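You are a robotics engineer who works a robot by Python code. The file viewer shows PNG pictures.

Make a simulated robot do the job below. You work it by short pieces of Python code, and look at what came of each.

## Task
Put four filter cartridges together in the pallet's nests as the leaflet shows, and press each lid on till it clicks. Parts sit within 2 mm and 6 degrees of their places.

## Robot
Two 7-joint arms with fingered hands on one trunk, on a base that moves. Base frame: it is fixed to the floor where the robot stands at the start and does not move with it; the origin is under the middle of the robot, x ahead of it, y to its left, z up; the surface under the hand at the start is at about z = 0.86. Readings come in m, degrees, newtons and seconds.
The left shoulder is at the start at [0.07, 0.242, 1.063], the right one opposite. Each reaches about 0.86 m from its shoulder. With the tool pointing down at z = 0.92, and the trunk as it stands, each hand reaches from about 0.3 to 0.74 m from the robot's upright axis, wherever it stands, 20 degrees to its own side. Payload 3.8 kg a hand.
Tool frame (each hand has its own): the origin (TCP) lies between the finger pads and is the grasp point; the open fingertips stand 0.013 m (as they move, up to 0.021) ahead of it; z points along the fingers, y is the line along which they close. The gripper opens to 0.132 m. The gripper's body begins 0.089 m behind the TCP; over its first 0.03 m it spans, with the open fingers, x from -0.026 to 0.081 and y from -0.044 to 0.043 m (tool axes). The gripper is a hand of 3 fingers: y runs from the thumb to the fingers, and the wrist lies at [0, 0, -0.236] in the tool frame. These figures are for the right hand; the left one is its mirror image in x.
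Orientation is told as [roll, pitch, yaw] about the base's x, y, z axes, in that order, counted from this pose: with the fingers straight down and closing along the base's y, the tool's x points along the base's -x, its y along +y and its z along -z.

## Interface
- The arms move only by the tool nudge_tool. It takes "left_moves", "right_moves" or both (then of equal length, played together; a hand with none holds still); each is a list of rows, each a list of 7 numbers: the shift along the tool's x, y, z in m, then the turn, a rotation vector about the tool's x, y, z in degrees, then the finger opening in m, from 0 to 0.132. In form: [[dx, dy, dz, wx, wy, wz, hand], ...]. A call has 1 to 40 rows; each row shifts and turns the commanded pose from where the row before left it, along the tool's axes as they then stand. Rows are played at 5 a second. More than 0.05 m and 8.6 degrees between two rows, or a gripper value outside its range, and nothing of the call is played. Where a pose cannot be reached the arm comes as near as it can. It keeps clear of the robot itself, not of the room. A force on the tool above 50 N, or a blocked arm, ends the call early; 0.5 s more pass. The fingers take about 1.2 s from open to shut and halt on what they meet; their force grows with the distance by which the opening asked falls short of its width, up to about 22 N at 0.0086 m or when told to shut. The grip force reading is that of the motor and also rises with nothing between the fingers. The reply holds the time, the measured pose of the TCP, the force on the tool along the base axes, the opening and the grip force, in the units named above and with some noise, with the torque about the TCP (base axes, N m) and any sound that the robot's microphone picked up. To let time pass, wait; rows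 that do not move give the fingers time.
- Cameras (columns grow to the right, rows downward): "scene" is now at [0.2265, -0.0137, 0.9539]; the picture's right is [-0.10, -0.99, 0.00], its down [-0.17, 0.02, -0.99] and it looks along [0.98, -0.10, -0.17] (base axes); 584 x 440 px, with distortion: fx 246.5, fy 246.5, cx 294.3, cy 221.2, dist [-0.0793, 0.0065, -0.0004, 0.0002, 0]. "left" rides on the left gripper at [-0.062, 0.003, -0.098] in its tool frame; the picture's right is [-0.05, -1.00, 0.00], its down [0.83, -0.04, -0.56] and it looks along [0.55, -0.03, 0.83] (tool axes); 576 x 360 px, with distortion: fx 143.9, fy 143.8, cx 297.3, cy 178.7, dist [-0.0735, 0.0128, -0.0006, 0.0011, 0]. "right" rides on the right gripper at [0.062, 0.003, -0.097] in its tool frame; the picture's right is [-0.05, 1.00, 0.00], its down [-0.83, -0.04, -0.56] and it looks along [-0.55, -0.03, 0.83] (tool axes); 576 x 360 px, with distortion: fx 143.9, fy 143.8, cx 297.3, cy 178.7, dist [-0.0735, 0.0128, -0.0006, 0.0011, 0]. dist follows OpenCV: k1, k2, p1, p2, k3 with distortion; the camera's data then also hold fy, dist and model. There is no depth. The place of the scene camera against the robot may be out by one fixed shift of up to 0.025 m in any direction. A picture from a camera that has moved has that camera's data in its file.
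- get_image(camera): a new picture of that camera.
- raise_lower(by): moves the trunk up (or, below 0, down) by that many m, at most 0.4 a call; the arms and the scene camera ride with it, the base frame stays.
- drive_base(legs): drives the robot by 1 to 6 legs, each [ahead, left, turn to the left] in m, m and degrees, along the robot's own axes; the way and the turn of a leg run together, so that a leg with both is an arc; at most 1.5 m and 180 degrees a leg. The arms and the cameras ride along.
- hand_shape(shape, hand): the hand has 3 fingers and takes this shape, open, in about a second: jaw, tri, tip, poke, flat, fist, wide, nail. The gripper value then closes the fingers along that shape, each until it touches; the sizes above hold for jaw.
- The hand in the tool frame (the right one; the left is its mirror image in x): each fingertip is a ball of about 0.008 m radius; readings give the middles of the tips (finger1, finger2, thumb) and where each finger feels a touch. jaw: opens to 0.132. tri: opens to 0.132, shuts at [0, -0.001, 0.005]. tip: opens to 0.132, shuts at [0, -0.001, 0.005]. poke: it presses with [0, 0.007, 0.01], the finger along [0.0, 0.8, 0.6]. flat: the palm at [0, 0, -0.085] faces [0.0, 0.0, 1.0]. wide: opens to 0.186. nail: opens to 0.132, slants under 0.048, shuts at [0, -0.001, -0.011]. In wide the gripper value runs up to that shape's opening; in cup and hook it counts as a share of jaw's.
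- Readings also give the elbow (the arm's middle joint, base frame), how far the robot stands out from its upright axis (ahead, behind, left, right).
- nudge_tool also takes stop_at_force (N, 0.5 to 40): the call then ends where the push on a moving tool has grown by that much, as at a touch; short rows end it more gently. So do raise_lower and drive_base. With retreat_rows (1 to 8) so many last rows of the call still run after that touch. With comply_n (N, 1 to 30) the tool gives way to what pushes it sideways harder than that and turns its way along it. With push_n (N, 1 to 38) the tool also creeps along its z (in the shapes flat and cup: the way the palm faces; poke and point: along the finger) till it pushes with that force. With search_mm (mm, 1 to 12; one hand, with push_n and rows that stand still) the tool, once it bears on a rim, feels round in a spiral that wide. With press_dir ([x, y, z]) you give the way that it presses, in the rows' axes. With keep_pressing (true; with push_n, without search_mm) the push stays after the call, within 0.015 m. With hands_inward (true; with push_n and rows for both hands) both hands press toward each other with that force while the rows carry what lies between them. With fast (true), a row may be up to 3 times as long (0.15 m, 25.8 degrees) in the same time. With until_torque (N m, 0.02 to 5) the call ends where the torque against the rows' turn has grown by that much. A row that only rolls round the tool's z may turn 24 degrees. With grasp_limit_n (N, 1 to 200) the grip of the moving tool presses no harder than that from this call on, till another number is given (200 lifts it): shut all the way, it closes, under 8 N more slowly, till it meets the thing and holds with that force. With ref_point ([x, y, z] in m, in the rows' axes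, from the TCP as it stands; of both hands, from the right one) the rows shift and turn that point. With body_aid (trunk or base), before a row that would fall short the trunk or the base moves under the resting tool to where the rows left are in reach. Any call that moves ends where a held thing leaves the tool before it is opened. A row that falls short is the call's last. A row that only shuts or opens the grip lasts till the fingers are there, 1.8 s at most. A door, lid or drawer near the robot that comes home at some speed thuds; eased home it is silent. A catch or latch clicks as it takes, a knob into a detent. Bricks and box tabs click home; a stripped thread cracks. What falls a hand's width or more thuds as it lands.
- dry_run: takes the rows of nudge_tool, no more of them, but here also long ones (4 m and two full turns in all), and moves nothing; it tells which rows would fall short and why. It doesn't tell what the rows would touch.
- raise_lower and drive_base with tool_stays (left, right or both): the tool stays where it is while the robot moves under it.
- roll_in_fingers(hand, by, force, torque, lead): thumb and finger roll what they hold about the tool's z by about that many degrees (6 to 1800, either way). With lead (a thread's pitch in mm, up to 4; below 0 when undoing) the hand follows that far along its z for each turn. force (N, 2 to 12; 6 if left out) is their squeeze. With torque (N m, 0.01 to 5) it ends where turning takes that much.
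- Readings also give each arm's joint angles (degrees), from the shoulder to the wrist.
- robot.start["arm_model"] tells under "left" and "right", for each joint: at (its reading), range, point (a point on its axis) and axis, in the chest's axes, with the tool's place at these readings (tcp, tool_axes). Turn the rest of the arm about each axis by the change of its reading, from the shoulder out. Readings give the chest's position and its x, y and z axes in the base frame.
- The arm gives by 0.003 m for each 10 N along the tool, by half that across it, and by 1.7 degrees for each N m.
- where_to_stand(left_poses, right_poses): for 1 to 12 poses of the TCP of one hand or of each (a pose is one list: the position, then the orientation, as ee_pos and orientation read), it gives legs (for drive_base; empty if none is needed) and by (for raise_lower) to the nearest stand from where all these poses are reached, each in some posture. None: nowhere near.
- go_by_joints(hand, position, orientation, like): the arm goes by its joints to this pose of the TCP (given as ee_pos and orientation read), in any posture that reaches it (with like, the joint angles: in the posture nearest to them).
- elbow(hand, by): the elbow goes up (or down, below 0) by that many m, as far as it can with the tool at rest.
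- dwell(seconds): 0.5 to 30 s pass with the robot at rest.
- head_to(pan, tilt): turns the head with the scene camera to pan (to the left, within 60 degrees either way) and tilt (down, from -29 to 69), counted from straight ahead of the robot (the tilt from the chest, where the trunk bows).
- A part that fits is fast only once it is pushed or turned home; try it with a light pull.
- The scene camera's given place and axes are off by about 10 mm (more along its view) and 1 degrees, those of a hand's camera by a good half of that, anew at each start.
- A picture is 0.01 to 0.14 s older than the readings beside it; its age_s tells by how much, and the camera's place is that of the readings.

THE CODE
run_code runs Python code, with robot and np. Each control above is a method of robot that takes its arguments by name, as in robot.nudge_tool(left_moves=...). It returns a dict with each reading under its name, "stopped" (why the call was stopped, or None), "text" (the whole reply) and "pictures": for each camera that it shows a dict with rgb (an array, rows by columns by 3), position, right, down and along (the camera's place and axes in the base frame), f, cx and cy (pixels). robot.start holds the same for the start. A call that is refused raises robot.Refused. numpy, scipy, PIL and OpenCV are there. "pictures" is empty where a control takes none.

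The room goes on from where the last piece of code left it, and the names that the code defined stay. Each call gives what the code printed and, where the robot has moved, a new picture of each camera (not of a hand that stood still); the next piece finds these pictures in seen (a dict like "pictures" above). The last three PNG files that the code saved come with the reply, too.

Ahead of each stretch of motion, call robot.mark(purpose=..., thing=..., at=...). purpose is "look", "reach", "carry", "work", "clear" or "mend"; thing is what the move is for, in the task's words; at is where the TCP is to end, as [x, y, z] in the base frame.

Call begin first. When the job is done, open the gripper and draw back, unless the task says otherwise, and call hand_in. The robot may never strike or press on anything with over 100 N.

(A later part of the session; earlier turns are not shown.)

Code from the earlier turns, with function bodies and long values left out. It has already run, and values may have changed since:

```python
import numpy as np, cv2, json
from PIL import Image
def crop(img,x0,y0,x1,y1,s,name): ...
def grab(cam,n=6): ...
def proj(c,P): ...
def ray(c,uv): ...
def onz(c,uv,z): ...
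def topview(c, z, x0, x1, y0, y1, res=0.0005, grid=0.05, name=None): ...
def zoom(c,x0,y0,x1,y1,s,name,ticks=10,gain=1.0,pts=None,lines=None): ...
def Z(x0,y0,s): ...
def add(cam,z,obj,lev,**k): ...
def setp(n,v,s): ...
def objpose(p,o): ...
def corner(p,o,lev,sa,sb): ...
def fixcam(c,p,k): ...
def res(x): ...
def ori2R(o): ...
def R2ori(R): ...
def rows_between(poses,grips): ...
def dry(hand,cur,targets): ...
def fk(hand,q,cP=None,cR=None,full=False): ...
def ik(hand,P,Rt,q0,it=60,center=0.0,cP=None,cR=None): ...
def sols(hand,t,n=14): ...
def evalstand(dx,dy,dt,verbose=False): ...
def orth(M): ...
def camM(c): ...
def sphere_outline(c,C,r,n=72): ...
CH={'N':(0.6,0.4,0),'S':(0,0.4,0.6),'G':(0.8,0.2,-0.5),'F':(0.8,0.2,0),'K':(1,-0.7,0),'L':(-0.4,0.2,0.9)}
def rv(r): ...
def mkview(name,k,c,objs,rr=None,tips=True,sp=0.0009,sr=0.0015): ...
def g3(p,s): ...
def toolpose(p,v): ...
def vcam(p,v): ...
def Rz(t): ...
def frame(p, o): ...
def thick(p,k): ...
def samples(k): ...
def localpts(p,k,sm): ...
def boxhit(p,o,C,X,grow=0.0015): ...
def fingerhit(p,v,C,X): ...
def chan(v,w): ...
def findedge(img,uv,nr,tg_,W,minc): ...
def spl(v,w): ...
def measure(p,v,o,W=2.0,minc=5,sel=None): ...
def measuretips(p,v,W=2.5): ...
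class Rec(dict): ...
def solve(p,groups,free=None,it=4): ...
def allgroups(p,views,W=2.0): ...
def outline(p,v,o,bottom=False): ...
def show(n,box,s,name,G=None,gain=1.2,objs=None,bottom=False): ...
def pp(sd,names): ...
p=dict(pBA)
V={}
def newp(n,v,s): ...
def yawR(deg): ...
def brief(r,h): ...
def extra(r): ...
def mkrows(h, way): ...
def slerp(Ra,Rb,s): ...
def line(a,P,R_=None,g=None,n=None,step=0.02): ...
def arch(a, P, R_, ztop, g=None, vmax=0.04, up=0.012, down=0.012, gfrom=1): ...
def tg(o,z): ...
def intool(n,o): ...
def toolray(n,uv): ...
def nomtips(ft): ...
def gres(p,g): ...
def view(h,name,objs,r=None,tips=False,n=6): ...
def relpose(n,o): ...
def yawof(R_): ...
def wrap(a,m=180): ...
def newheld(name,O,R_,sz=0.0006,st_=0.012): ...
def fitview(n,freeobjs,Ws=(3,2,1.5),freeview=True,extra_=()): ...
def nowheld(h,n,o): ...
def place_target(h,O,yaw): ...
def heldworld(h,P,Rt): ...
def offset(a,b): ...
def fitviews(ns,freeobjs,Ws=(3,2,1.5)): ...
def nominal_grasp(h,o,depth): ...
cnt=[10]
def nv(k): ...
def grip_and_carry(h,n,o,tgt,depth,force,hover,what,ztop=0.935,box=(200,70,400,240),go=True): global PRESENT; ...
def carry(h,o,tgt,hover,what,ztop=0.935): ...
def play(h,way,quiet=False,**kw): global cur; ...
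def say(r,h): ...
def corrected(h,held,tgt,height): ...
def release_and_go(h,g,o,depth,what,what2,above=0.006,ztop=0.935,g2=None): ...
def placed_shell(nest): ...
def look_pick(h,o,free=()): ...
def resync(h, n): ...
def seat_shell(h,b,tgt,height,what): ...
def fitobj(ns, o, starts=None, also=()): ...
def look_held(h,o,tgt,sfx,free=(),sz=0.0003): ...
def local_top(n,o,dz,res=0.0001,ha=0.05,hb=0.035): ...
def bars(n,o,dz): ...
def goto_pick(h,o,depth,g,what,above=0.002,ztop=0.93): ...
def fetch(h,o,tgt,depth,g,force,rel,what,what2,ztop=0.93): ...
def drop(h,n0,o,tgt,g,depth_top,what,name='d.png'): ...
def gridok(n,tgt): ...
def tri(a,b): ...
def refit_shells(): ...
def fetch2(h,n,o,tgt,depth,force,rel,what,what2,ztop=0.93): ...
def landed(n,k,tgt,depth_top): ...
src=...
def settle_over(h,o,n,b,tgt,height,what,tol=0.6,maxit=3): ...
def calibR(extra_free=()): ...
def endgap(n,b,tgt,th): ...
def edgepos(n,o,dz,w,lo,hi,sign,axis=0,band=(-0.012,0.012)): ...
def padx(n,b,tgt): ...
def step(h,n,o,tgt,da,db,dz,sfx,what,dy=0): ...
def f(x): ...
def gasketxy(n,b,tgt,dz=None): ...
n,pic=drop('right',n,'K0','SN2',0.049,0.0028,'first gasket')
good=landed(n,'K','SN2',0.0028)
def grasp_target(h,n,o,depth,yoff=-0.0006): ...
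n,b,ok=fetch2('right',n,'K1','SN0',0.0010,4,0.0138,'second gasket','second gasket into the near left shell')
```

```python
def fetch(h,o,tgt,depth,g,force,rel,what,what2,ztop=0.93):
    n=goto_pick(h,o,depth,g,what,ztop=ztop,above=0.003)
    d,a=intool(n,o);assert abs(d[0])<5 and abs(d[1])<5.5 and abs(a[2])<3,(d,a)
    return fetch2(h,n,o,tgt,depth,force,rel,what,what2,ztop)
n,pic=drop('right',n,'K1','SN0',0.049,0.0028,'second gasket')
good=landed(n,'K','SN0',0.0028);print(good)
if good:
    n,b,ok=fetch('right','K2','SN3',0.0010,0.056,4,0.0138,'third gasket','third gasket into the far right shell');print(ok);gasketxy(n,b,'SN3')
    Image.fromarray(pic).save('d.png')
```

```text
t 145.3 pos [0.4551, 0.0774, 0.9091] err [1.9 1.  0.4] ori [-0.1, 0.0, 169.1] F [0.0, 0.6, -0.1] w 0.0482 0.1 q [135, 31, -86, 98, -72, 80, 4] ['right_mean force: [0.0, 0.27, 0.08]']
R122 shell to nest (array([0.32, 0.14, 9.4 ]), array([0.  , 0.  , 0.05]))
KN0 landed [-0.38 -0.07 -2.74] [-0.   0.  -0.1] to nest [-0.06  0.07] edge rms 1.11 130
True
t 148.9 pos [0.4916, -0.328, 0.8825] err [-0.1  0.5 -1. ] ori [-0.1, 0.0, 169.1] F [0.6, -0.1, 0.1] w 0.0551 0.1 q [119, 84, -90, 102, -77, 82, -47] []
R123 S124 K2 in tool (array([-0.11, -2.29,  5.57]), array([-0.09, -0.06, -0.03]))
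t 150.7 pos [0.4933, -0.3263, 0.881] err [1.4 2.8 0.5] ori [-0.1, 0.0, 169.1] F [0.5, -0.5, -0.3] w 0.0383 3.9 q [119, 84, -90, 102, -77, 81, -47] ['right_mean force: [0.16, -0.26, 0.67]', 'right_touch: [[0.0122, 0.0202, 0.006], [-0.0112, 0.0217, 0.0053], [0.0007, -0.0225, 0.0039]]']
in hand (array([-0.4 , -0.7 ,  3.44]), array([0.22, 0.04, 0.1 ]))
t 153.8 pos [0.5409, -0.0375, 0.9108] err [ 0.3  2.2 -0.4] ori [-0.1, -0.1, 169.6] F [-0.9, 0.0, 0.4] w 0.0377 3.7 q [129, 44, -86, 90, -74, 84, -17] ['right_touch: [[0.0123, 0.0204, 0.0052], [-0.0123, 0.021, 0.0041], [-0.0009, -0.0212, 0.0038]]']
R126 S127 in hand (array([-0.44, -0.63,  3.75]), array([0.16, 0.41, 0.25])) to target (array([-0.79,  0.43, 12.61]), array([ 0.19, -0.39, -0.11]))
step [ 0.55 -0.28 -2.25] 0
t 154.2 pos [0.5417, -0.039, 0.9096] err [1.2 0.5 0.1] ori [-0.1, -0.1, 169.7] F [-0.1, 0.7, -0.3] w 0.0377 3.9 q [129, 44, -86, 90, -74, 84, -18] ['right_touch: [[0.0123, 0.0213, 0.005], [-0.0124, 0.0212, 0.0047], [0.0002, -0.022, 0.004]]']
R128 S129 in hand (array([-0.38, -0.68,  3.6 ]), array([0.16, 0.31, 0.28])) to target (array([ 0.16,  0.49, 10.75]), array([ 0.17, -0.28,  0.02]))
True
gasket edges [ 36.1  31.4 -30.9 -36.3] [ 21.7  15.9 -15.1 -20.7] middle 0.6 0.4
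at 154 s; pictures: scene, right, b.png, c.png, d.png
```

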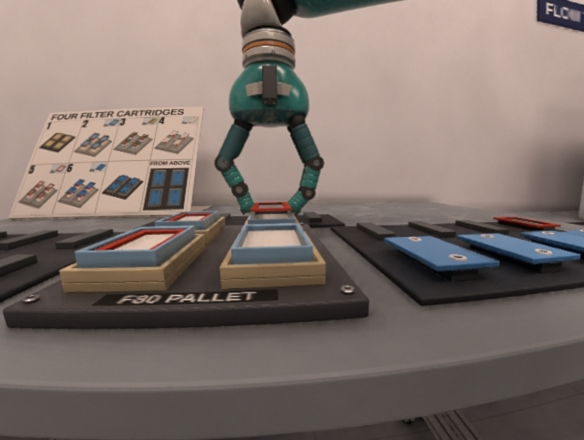

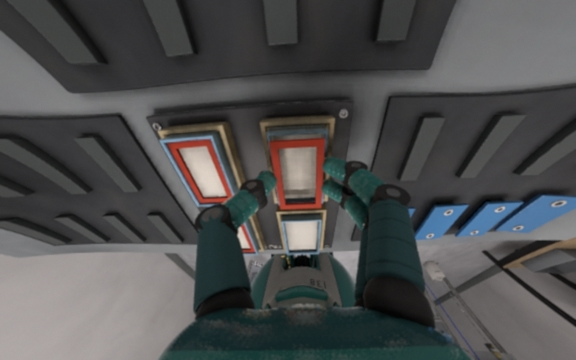

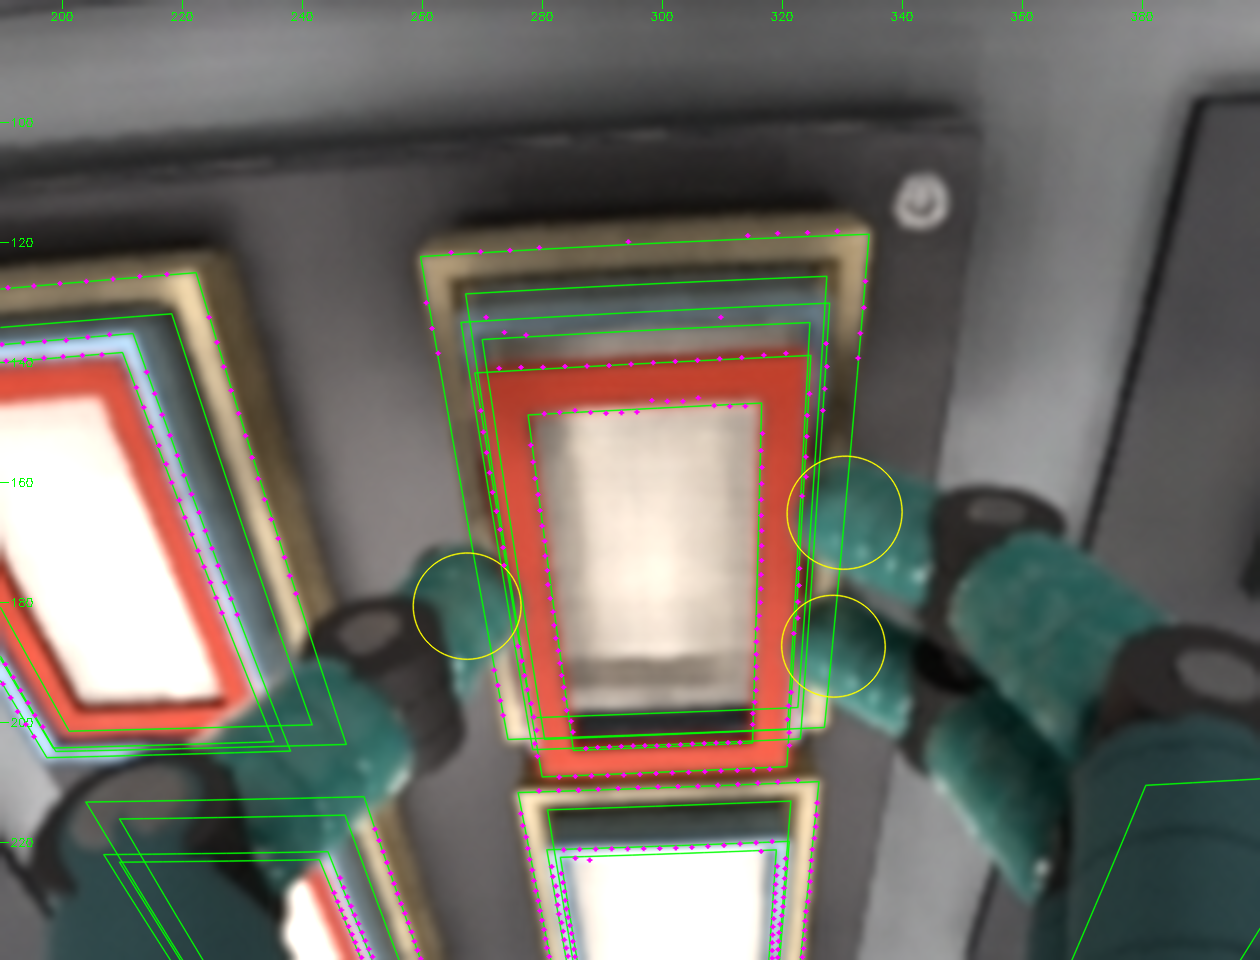

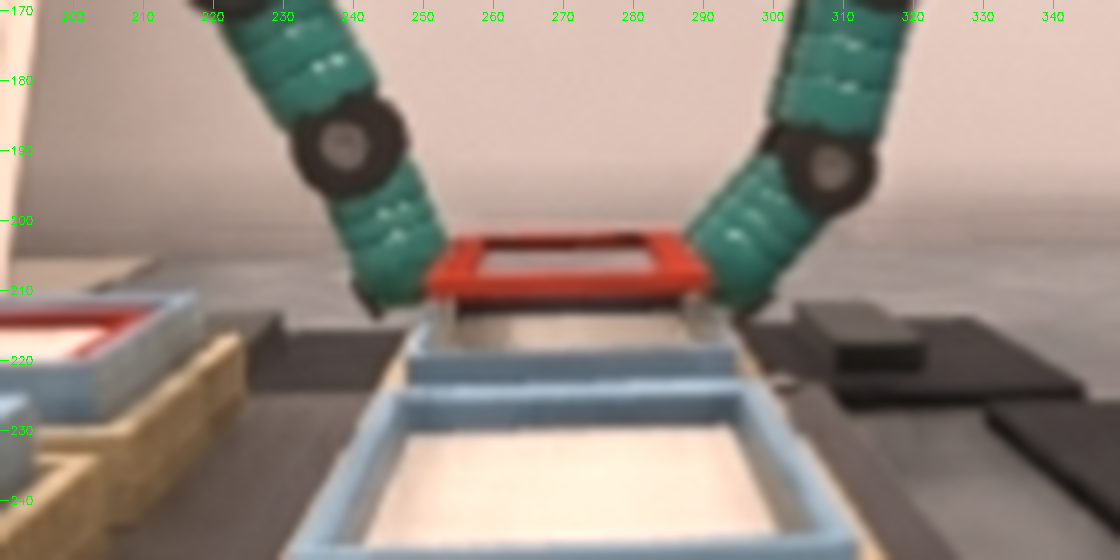

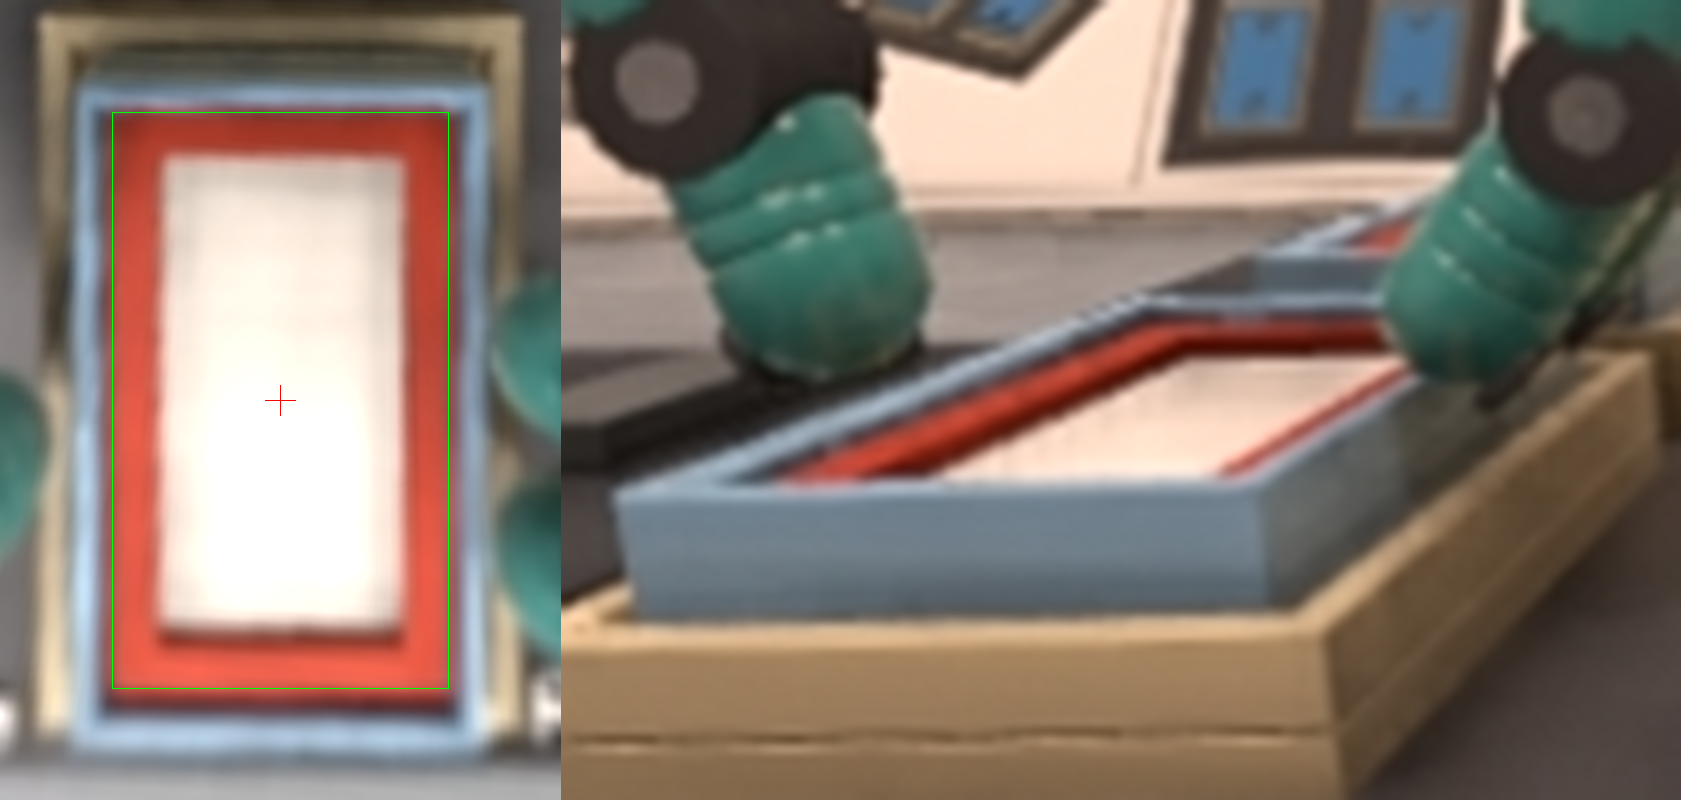

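```python
n,pic=drop('right',n,'K2','SN3',0.049,0.0028,'third gasket')
good=landed(n,'K','SN3',0.0028);print(good)
if good:
    n,b,ok=fetch('right','K3','SN1',0.0010,0.056,4,0.0138,'fourth gasket','fourth gasket into the near right shell');print(ok);gasketxy(n,b,'SN1')
    Image.fromarray(pic).save('d.png')
```

```text
t 155.2 pos [0.5417, -0.039, 0.9097] err [ 0.8  0.3 -0.1] ori [-0.1, -0.1, 169.7] F [0.7, 0.7, -1.2] w 0.0473 0.1 q [129, 44, -86, 90, -74, 84, -18] ['right_mean force: [-0.01, 0.0, 0.13]']
R130 shell to nest (array([-0.18,  0.28,  9.4 ]), array([-0.  ,  0.  ,  0.27]))
KN3 landed [-0.36  0.01 -2.77] [-0.    0.01  0.21] to nest [-0.55  0.28] edge rms 1.22 130
True
t 158.8 pos [0.4777, -0.4057, 0.8823] err [ 0.9  1.4 -1.2] ori [-0.2, 0.0, 168.7] F [1.1, 0.2, 0.5] w 0.054 0.1 q [113, 91, -87, 97, -77, 82, -59] []
R131 S132 K3 in tool (array([-0.66, -0.44,  5.75]), array([-0.29,  0.02, -0.51]))
t 160.4 pos [0.4789, -0.4044, 0.8812] err [0.6 3.4 0.7] ori [-0.2, 0.0, 168.7] F [0.2, 0.0, 0.1] w 0.037 4.7 q [112, 91, -87, 97, -77, 82, -59] ['right_mean force: [0.04, -0.26, 0.99]', 'right_touch: [[0.012, 0.022, 0.0062], [-0.0103, 0.0232, 0.0069], [-0.0004, -0.0193, 0.0049]]']
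in hand (array([-0.75,  0.49,  3.45]), array([ 0.11,  0.13, -0.26]))
t 164.0 pos [0.4342, -0.0166, 0.9117] err [-0.4  1.2  0.5] ori [-0.2, 0.0, 168.7] F [0.4, -0.5, 0.4] w 0.037 4.2 q [131, 48, -85, 113, -74, 80, 3] ['right_touch: [[0.0115, 0.0208, 0.0054], [-0.0114, 0.0222, 0.005], [0.0, -0.0203, 0.0048]]']
R134 S135 in hand (array([-0.71,  0.38,  3.43]), array([ 0.1 ,  0.31, -0.18])) to target (array([-0.04,  0.61, 12.31]), array([ 0.33, -0.09, -0.4 ]))
step [ 0.   -0.48 -1.96] 0
t 164.5 pos [0.4345, -0.0178, 0.9105] err [-0.  -0.   1.3] ori [-0.2, 0.0, 168.7] F [-0.1, 0.6, -0.6] w 0.037 4.2 q [131, 48, -85, 113, -74, 80, 3] ['right_touch: [[0.0111, 0.0214, 0.0054], [-0.0121, 0.0226, 0.005], [-0.0002, -0.0212, 0.005]]']
R136 S137 in hand (array([-0.67,  0.37,  3.4 ]), array([ 0.11,  0.35, -0.33])) to target (array([ 0.02, -0.53, 11.32]), array([ 0.35, -0.12, -0.26]))
True
gasket edges [ 36.1  31.3 -31.5 -36.5] [ 21.   14.9 -16.  -21.3] middle 0.45 -0.55
at 165 s; pictures: scene, right, b.png, c.png, d.png
```

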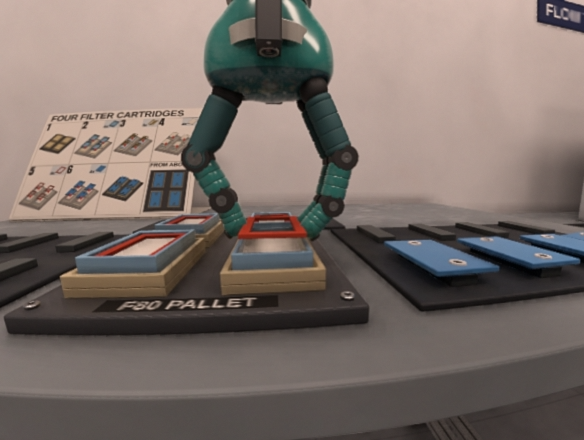

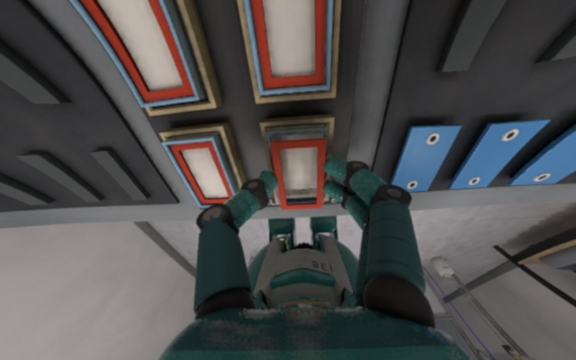

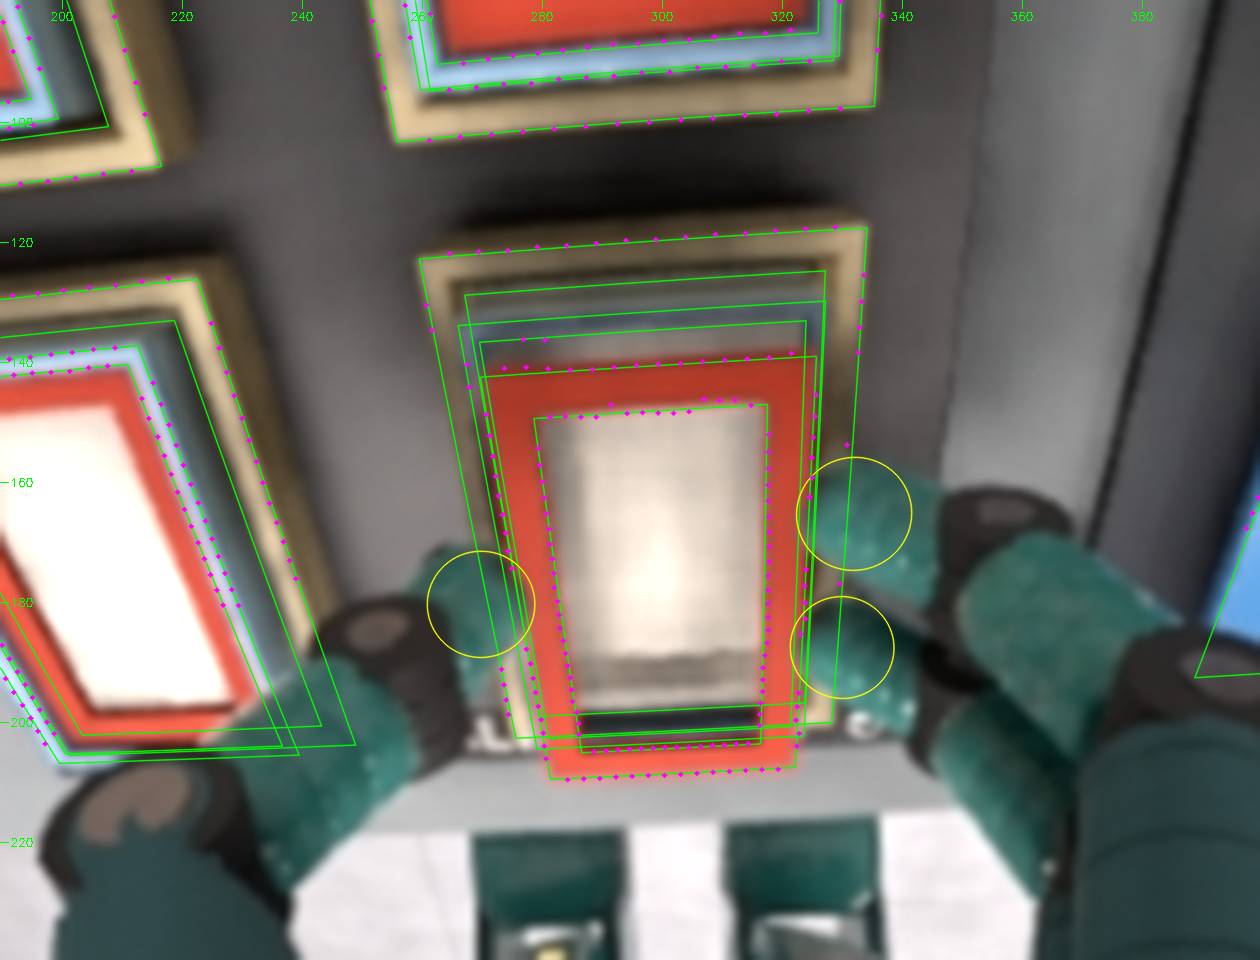

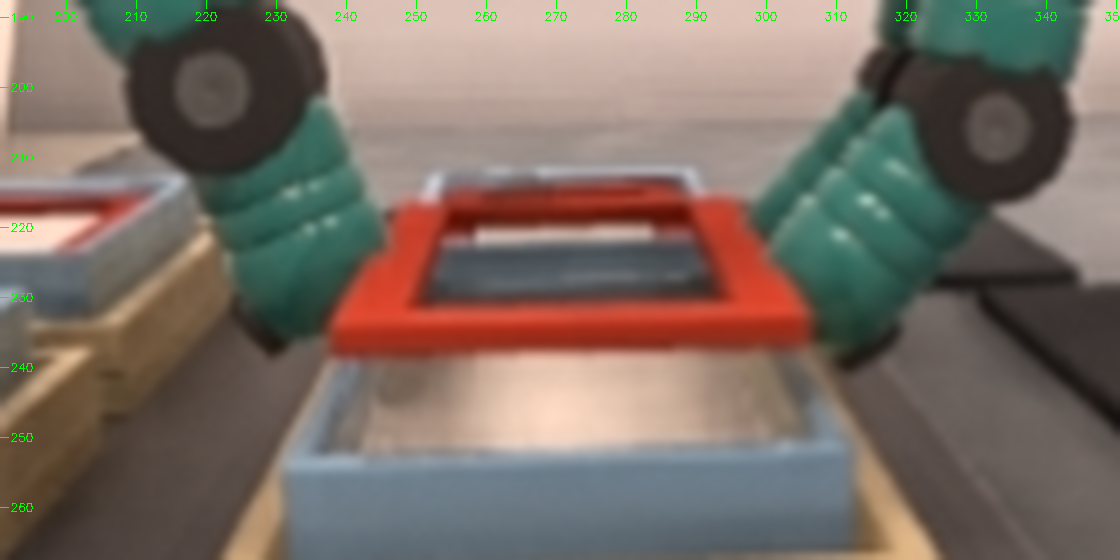

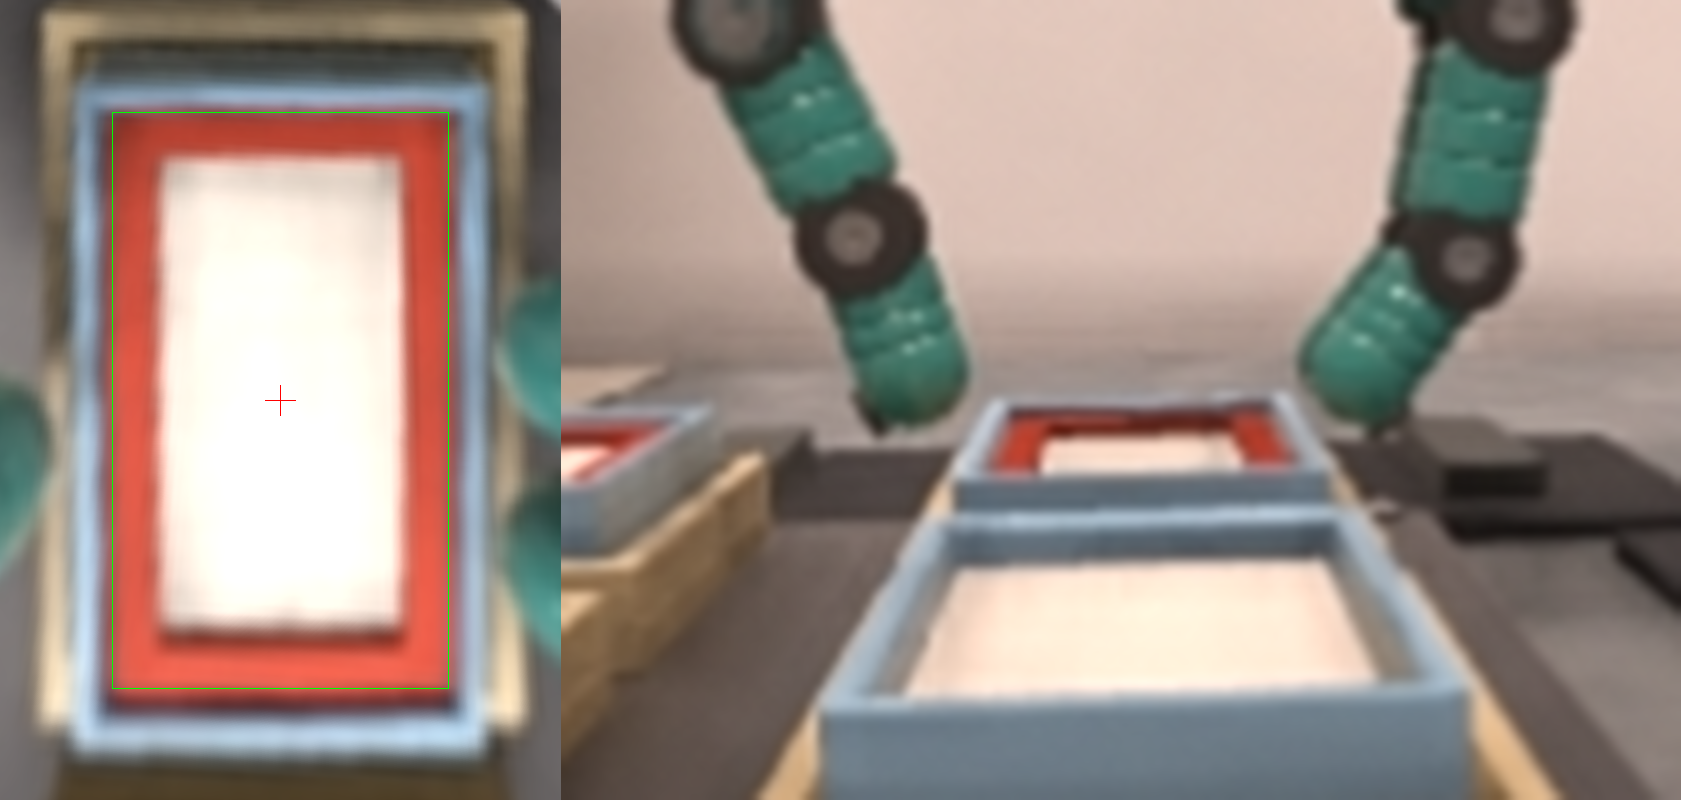

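```python
n,pic=drop('right',n,'K3','SN1',0.049,0.0028,'fourth gasket')
good=landed(n,'K','SN1',0.0028);print(good)
if good:
    n=goto_pick('right','L0',0.0013,0.064,'first lid',above=0.004)
    for W in(2,1.5):
        G=allgroups(p,[n,'R102','R103'],W);sd=solve(p,G,free=lambda s:s in('La','Lb','bRL') or s[:-1] in('L0','L1','L2') or s.startswith('v'+n),it=3)
    pp(sd,sorted(sd));print(intool(n,'L0'));resync('right',n)
    show(n,(190,90,520,290),4.5,'a.png',G)
    S=grab('scene',4);zoom(S,350,190,560,300,7,'b.png',gain=1.8)
```

```text
t 165.5 pos [0.4345, -0.0178, 0.9106] err [0.1 0.6 0.4] ori [-0.2, 0.0, 168.7] F [-0.5, 0.7, -0.6] w 0.0485 0.0 q [131, 48, -85, 113, -74, 80, 3] ['right_mean force: [-0.07, -0.02, 0.15]']
R138 shell to nest (array([-0.55,  0.59,  9.39]), array([-0.  ,  0.  ,  0.01]))
KN1 landed [-0.41 -0.07 -2.76] [-0.    0.01  0.62] to nest [-0.96  0.51] edge rms 1.25 130
True
t 167.8 pos [0.4022, -0.1471, 0.8872] err [-1.2  1.2 -0.1] ori [0.2, 0.0, 169.2] F [-0.3, 0.1, 0.4] w 0.0628 0.0 q [125, 72, -87, 129, -77, 80, -7] []
R139 S140 L0 in tool (array([ 2.32, -0.97,  6.91]), array([ 0.12,  0.07, -0.01]))
L0t -10.93(0.11); L0x 403.71(0.10); L0y -147.75(0.06); L1t -10.71(0.18); L1x 388.66(0.10); L1y -226.64(0.08); L2t -10.81(0.18); L2x 373.62(0.11); L2y -305.33(0.09); La 79.32(0.23); Lb 49.55(0.19); bRL 0.27(0.08); vR139p0 -1.29(0.04); vR139p1 -1.15(0.05); vR139p2 -0.36(0.03); vR139r0 0.03(0.01); vR139r1 0.04(0.04); vR139r2 -0.04(0.02)
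(array([ 2.23, -0.93,  6.91]), array([0.11, 0.06, 0.05]))
at 168 s; pictures: scene, right, d.png, a.png, b.png
```

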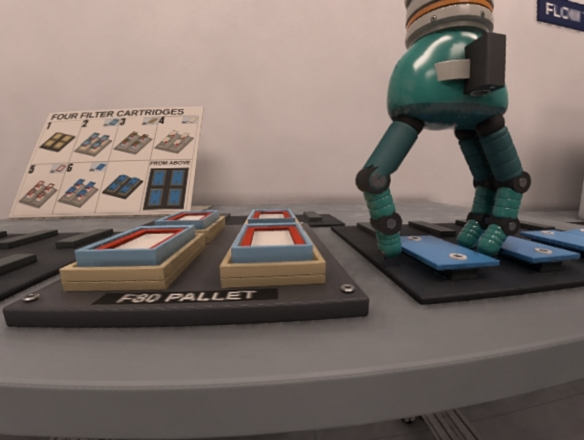

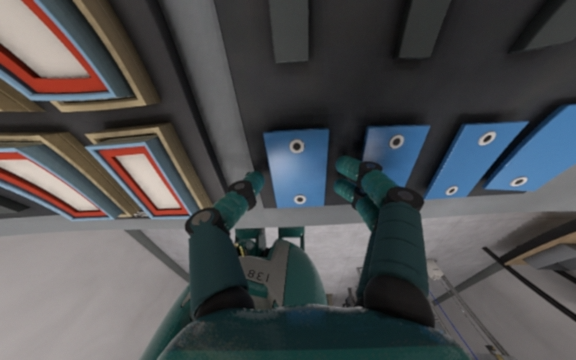

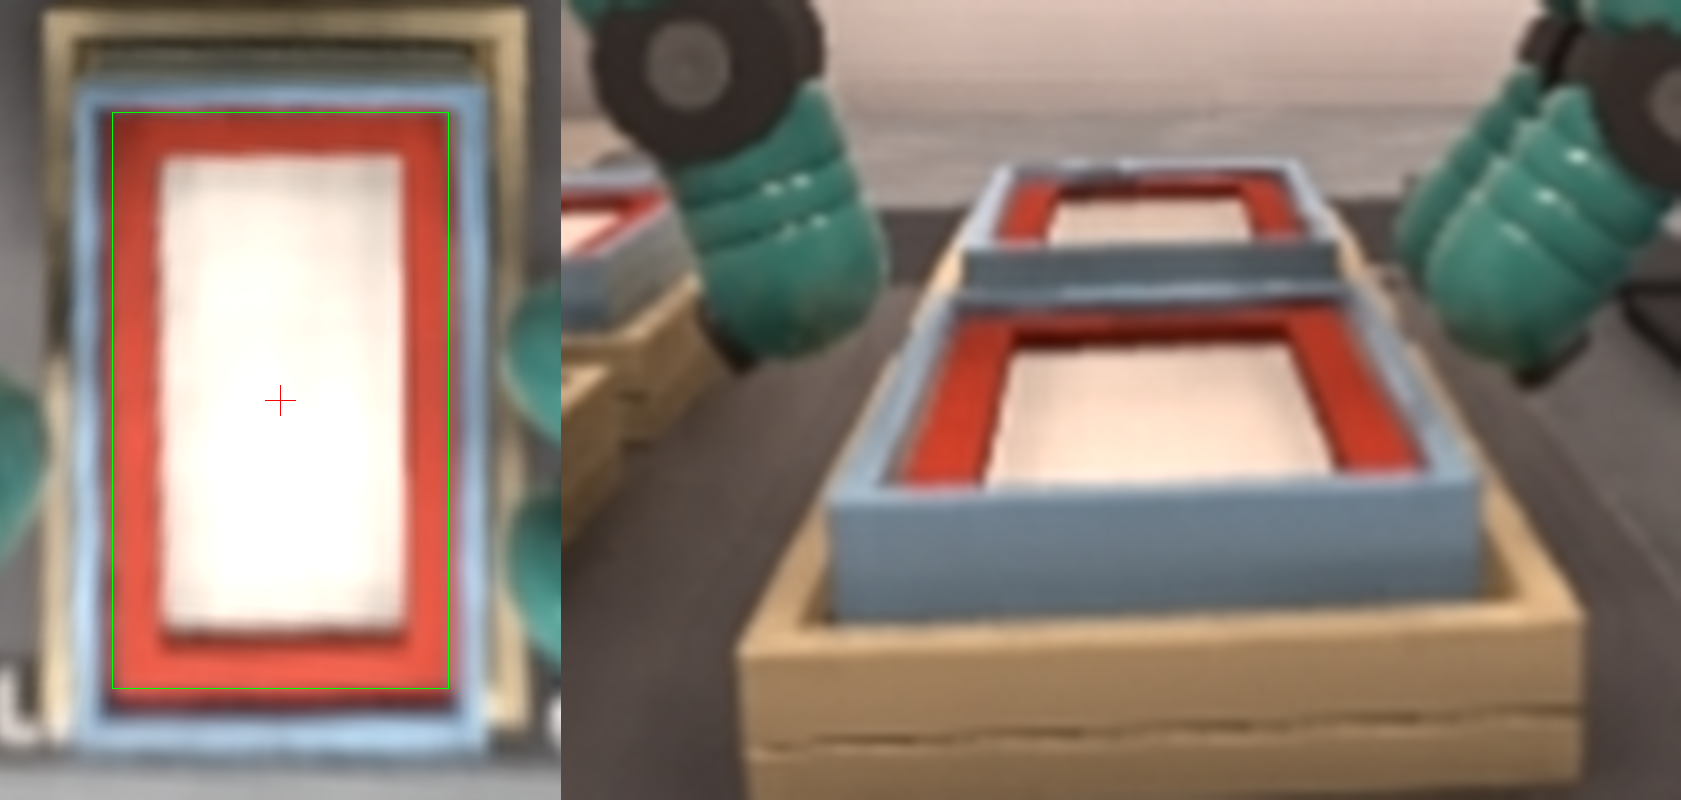

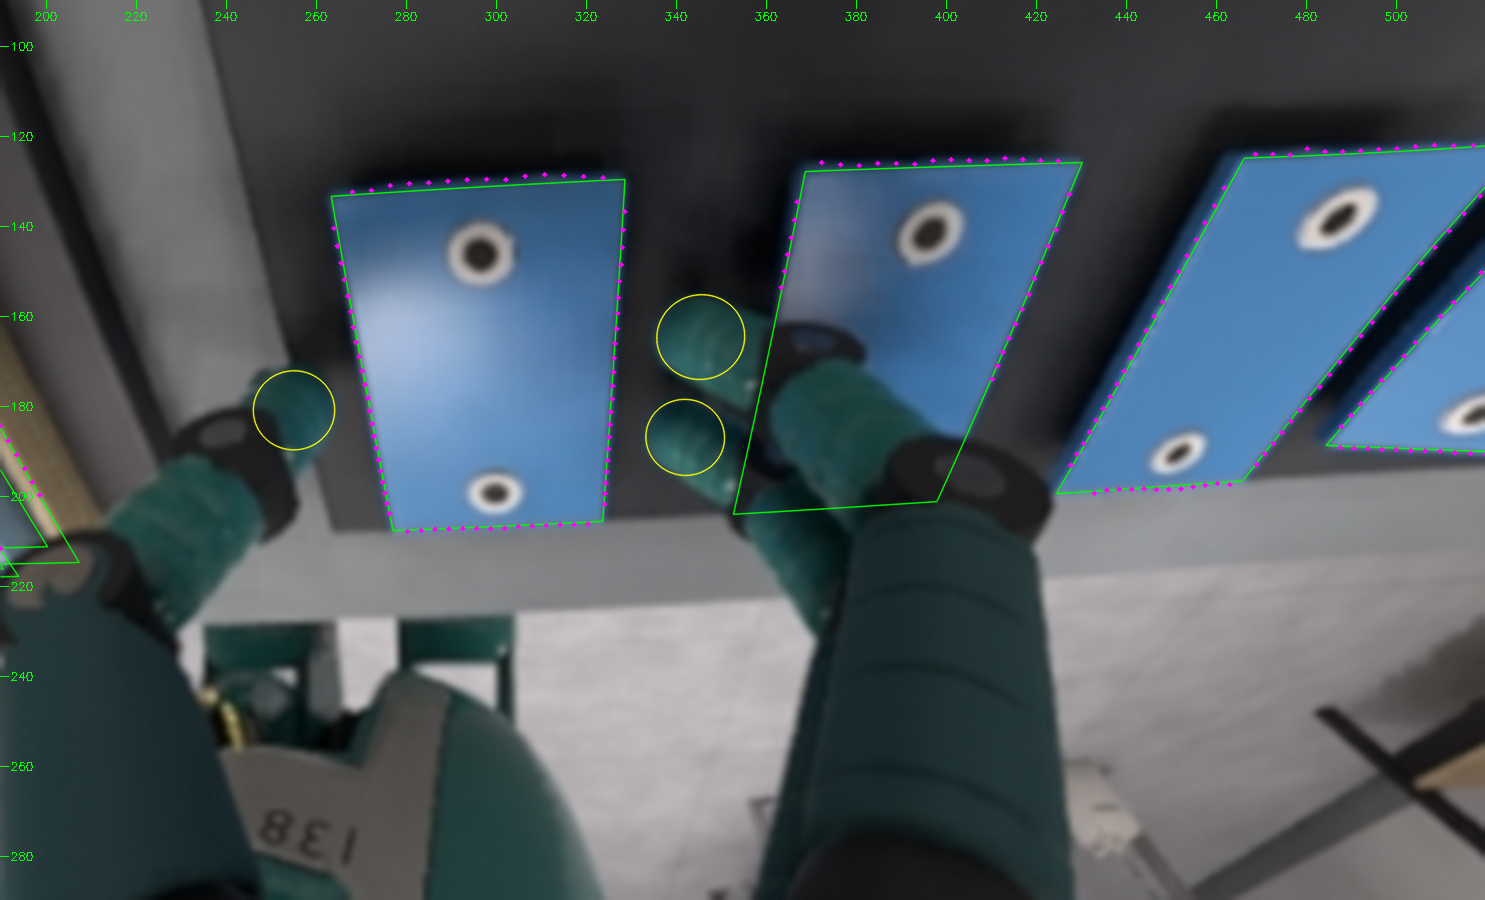

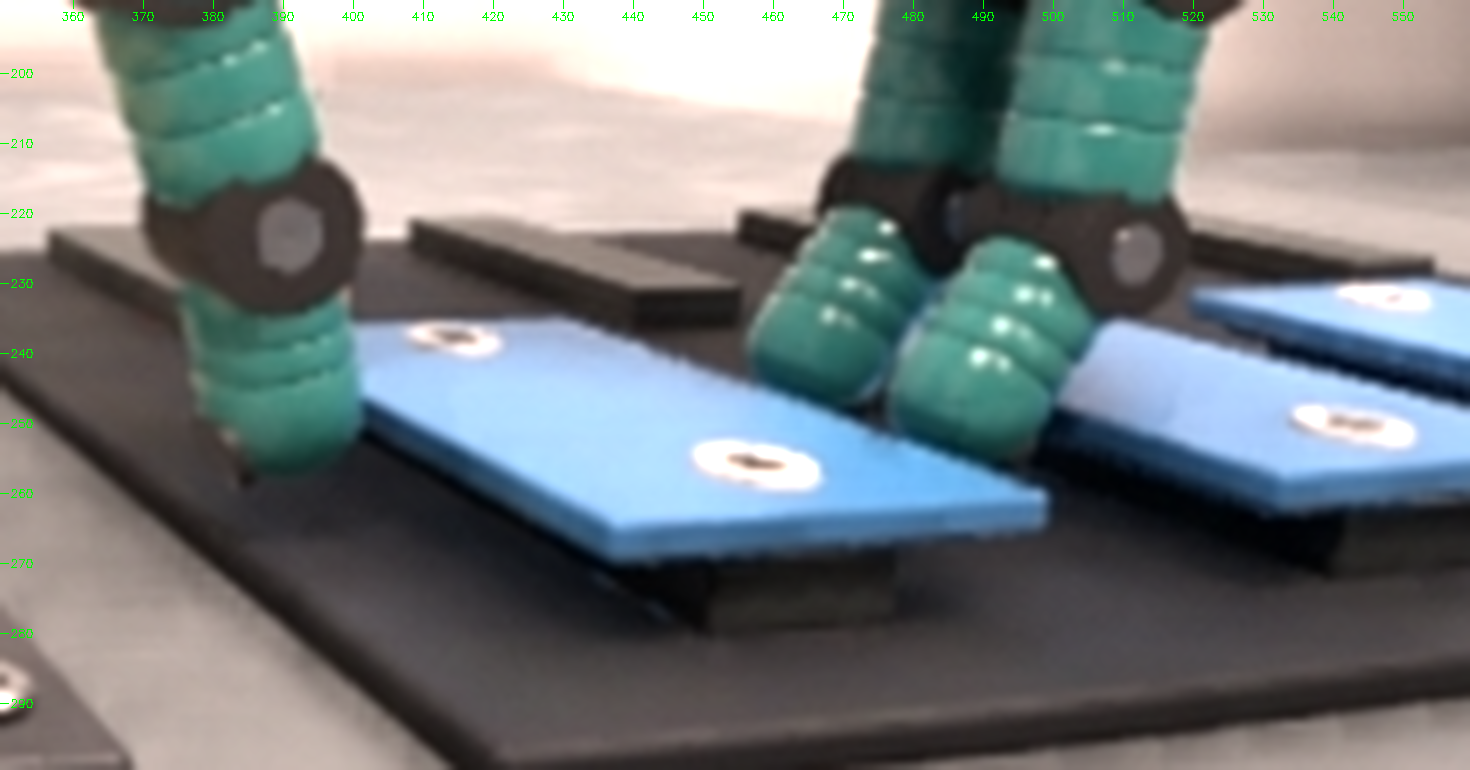

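```python
def rings(n,o,dz):
    im,a,b=local_top(n,o,dz,res=0.0002);A,B=np.meshgrid(a,b,indexing='ij');out=[]
    for c0 in(0.028,-0.028):
        ca,cb=c0,0
        for it in range(4):
            m=np.hypot(A-ca,B-cb)<0.0078;Y=im[...,0]-0.8*im[...,2];lo,hi=np.percentile(Y[m],[15,90]);k=m&(Y>(lo+hi)/2)|(np.hypot(A-ca,B-cb)<0.003)
            ca,cb=A[k].mean(),B[k].mean()
        out.append((ca*1e3,cb*1e3))
    out=np.array(out);d=out[0]-out[1];return out.mean(0).round(2),round(float(np.degrees(np.arctan2(d[1],d[0]))),2),round(float(np.hypot(*d)),2)
print('rings on the pedestal',rings(n,'L0',0))
grip_and_carry('right',n,'L0','SN0',0.0013,6,0,'first lid',go=False)
print('rings in hand',rings(f'R{cnt[0]}','L0a',0))
n,s,b=carry('right','L0','SN0',0.009,'first lid to the near left shell')
print('rings over shell',rings(n,'SN0',offset(b,'SN0')[0][2]*1e-3))
```

```text
rings on the pedestal (array([-0.7 ,  0.13]), 0.07, 56.69)
t 169.7 pos [0.4032, -0.1453, 0.8832] err [ 0.2  3.2 -0.1] ori [0.2, 0.0, 169.2] F [-1.0, -0.3, 0.7] w 0.045 5.8 q [124, 72, -87, 129, -78, 80, -7] ['right_mean force: [-0.09, -0.06, 0.06]', 'right_touch: [[0.0123, 0.0256, 0.0048], [-0.0119, 0.0259, 0.0039], [-0.0004, -0.0241, 0.003]]']
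in hand (array([0.86, 0.29, 2.42]), array([ 0.77, -0.31, -0.08]))
rings in hand (array([-0.96,  0.09]), 0.07, 56.53)
t 172.4 pos [0.4522, 0.0798, 0.9061] err [ 0.3  3.6 -0.7] ori [-0.1, 0.0, 169.2] F [0.7, -0.3, 0.3] w 0.045 6.3 q [134, 31, -86, 98, -72, 80, 4] ['right_touch: [[0.012, 0.0262, 0.007], [-0.0122, 0.0258, 0.0057], [0.0002, -0.0235, 0.0041]]']
R142 S143 in hand (array([0.91, 0.38, 2.53]), array([ 0.88, -0.69, -0.11])) to target (array([-0.31,  1.59,  7.82]), array([ 0.88,  0.89, -0.04]))
rings over shell (array([-1.37,  1.77]), 0.04, 56.8)
at 172 s; pictures: scene, right, a.png, b.png, c.png
```

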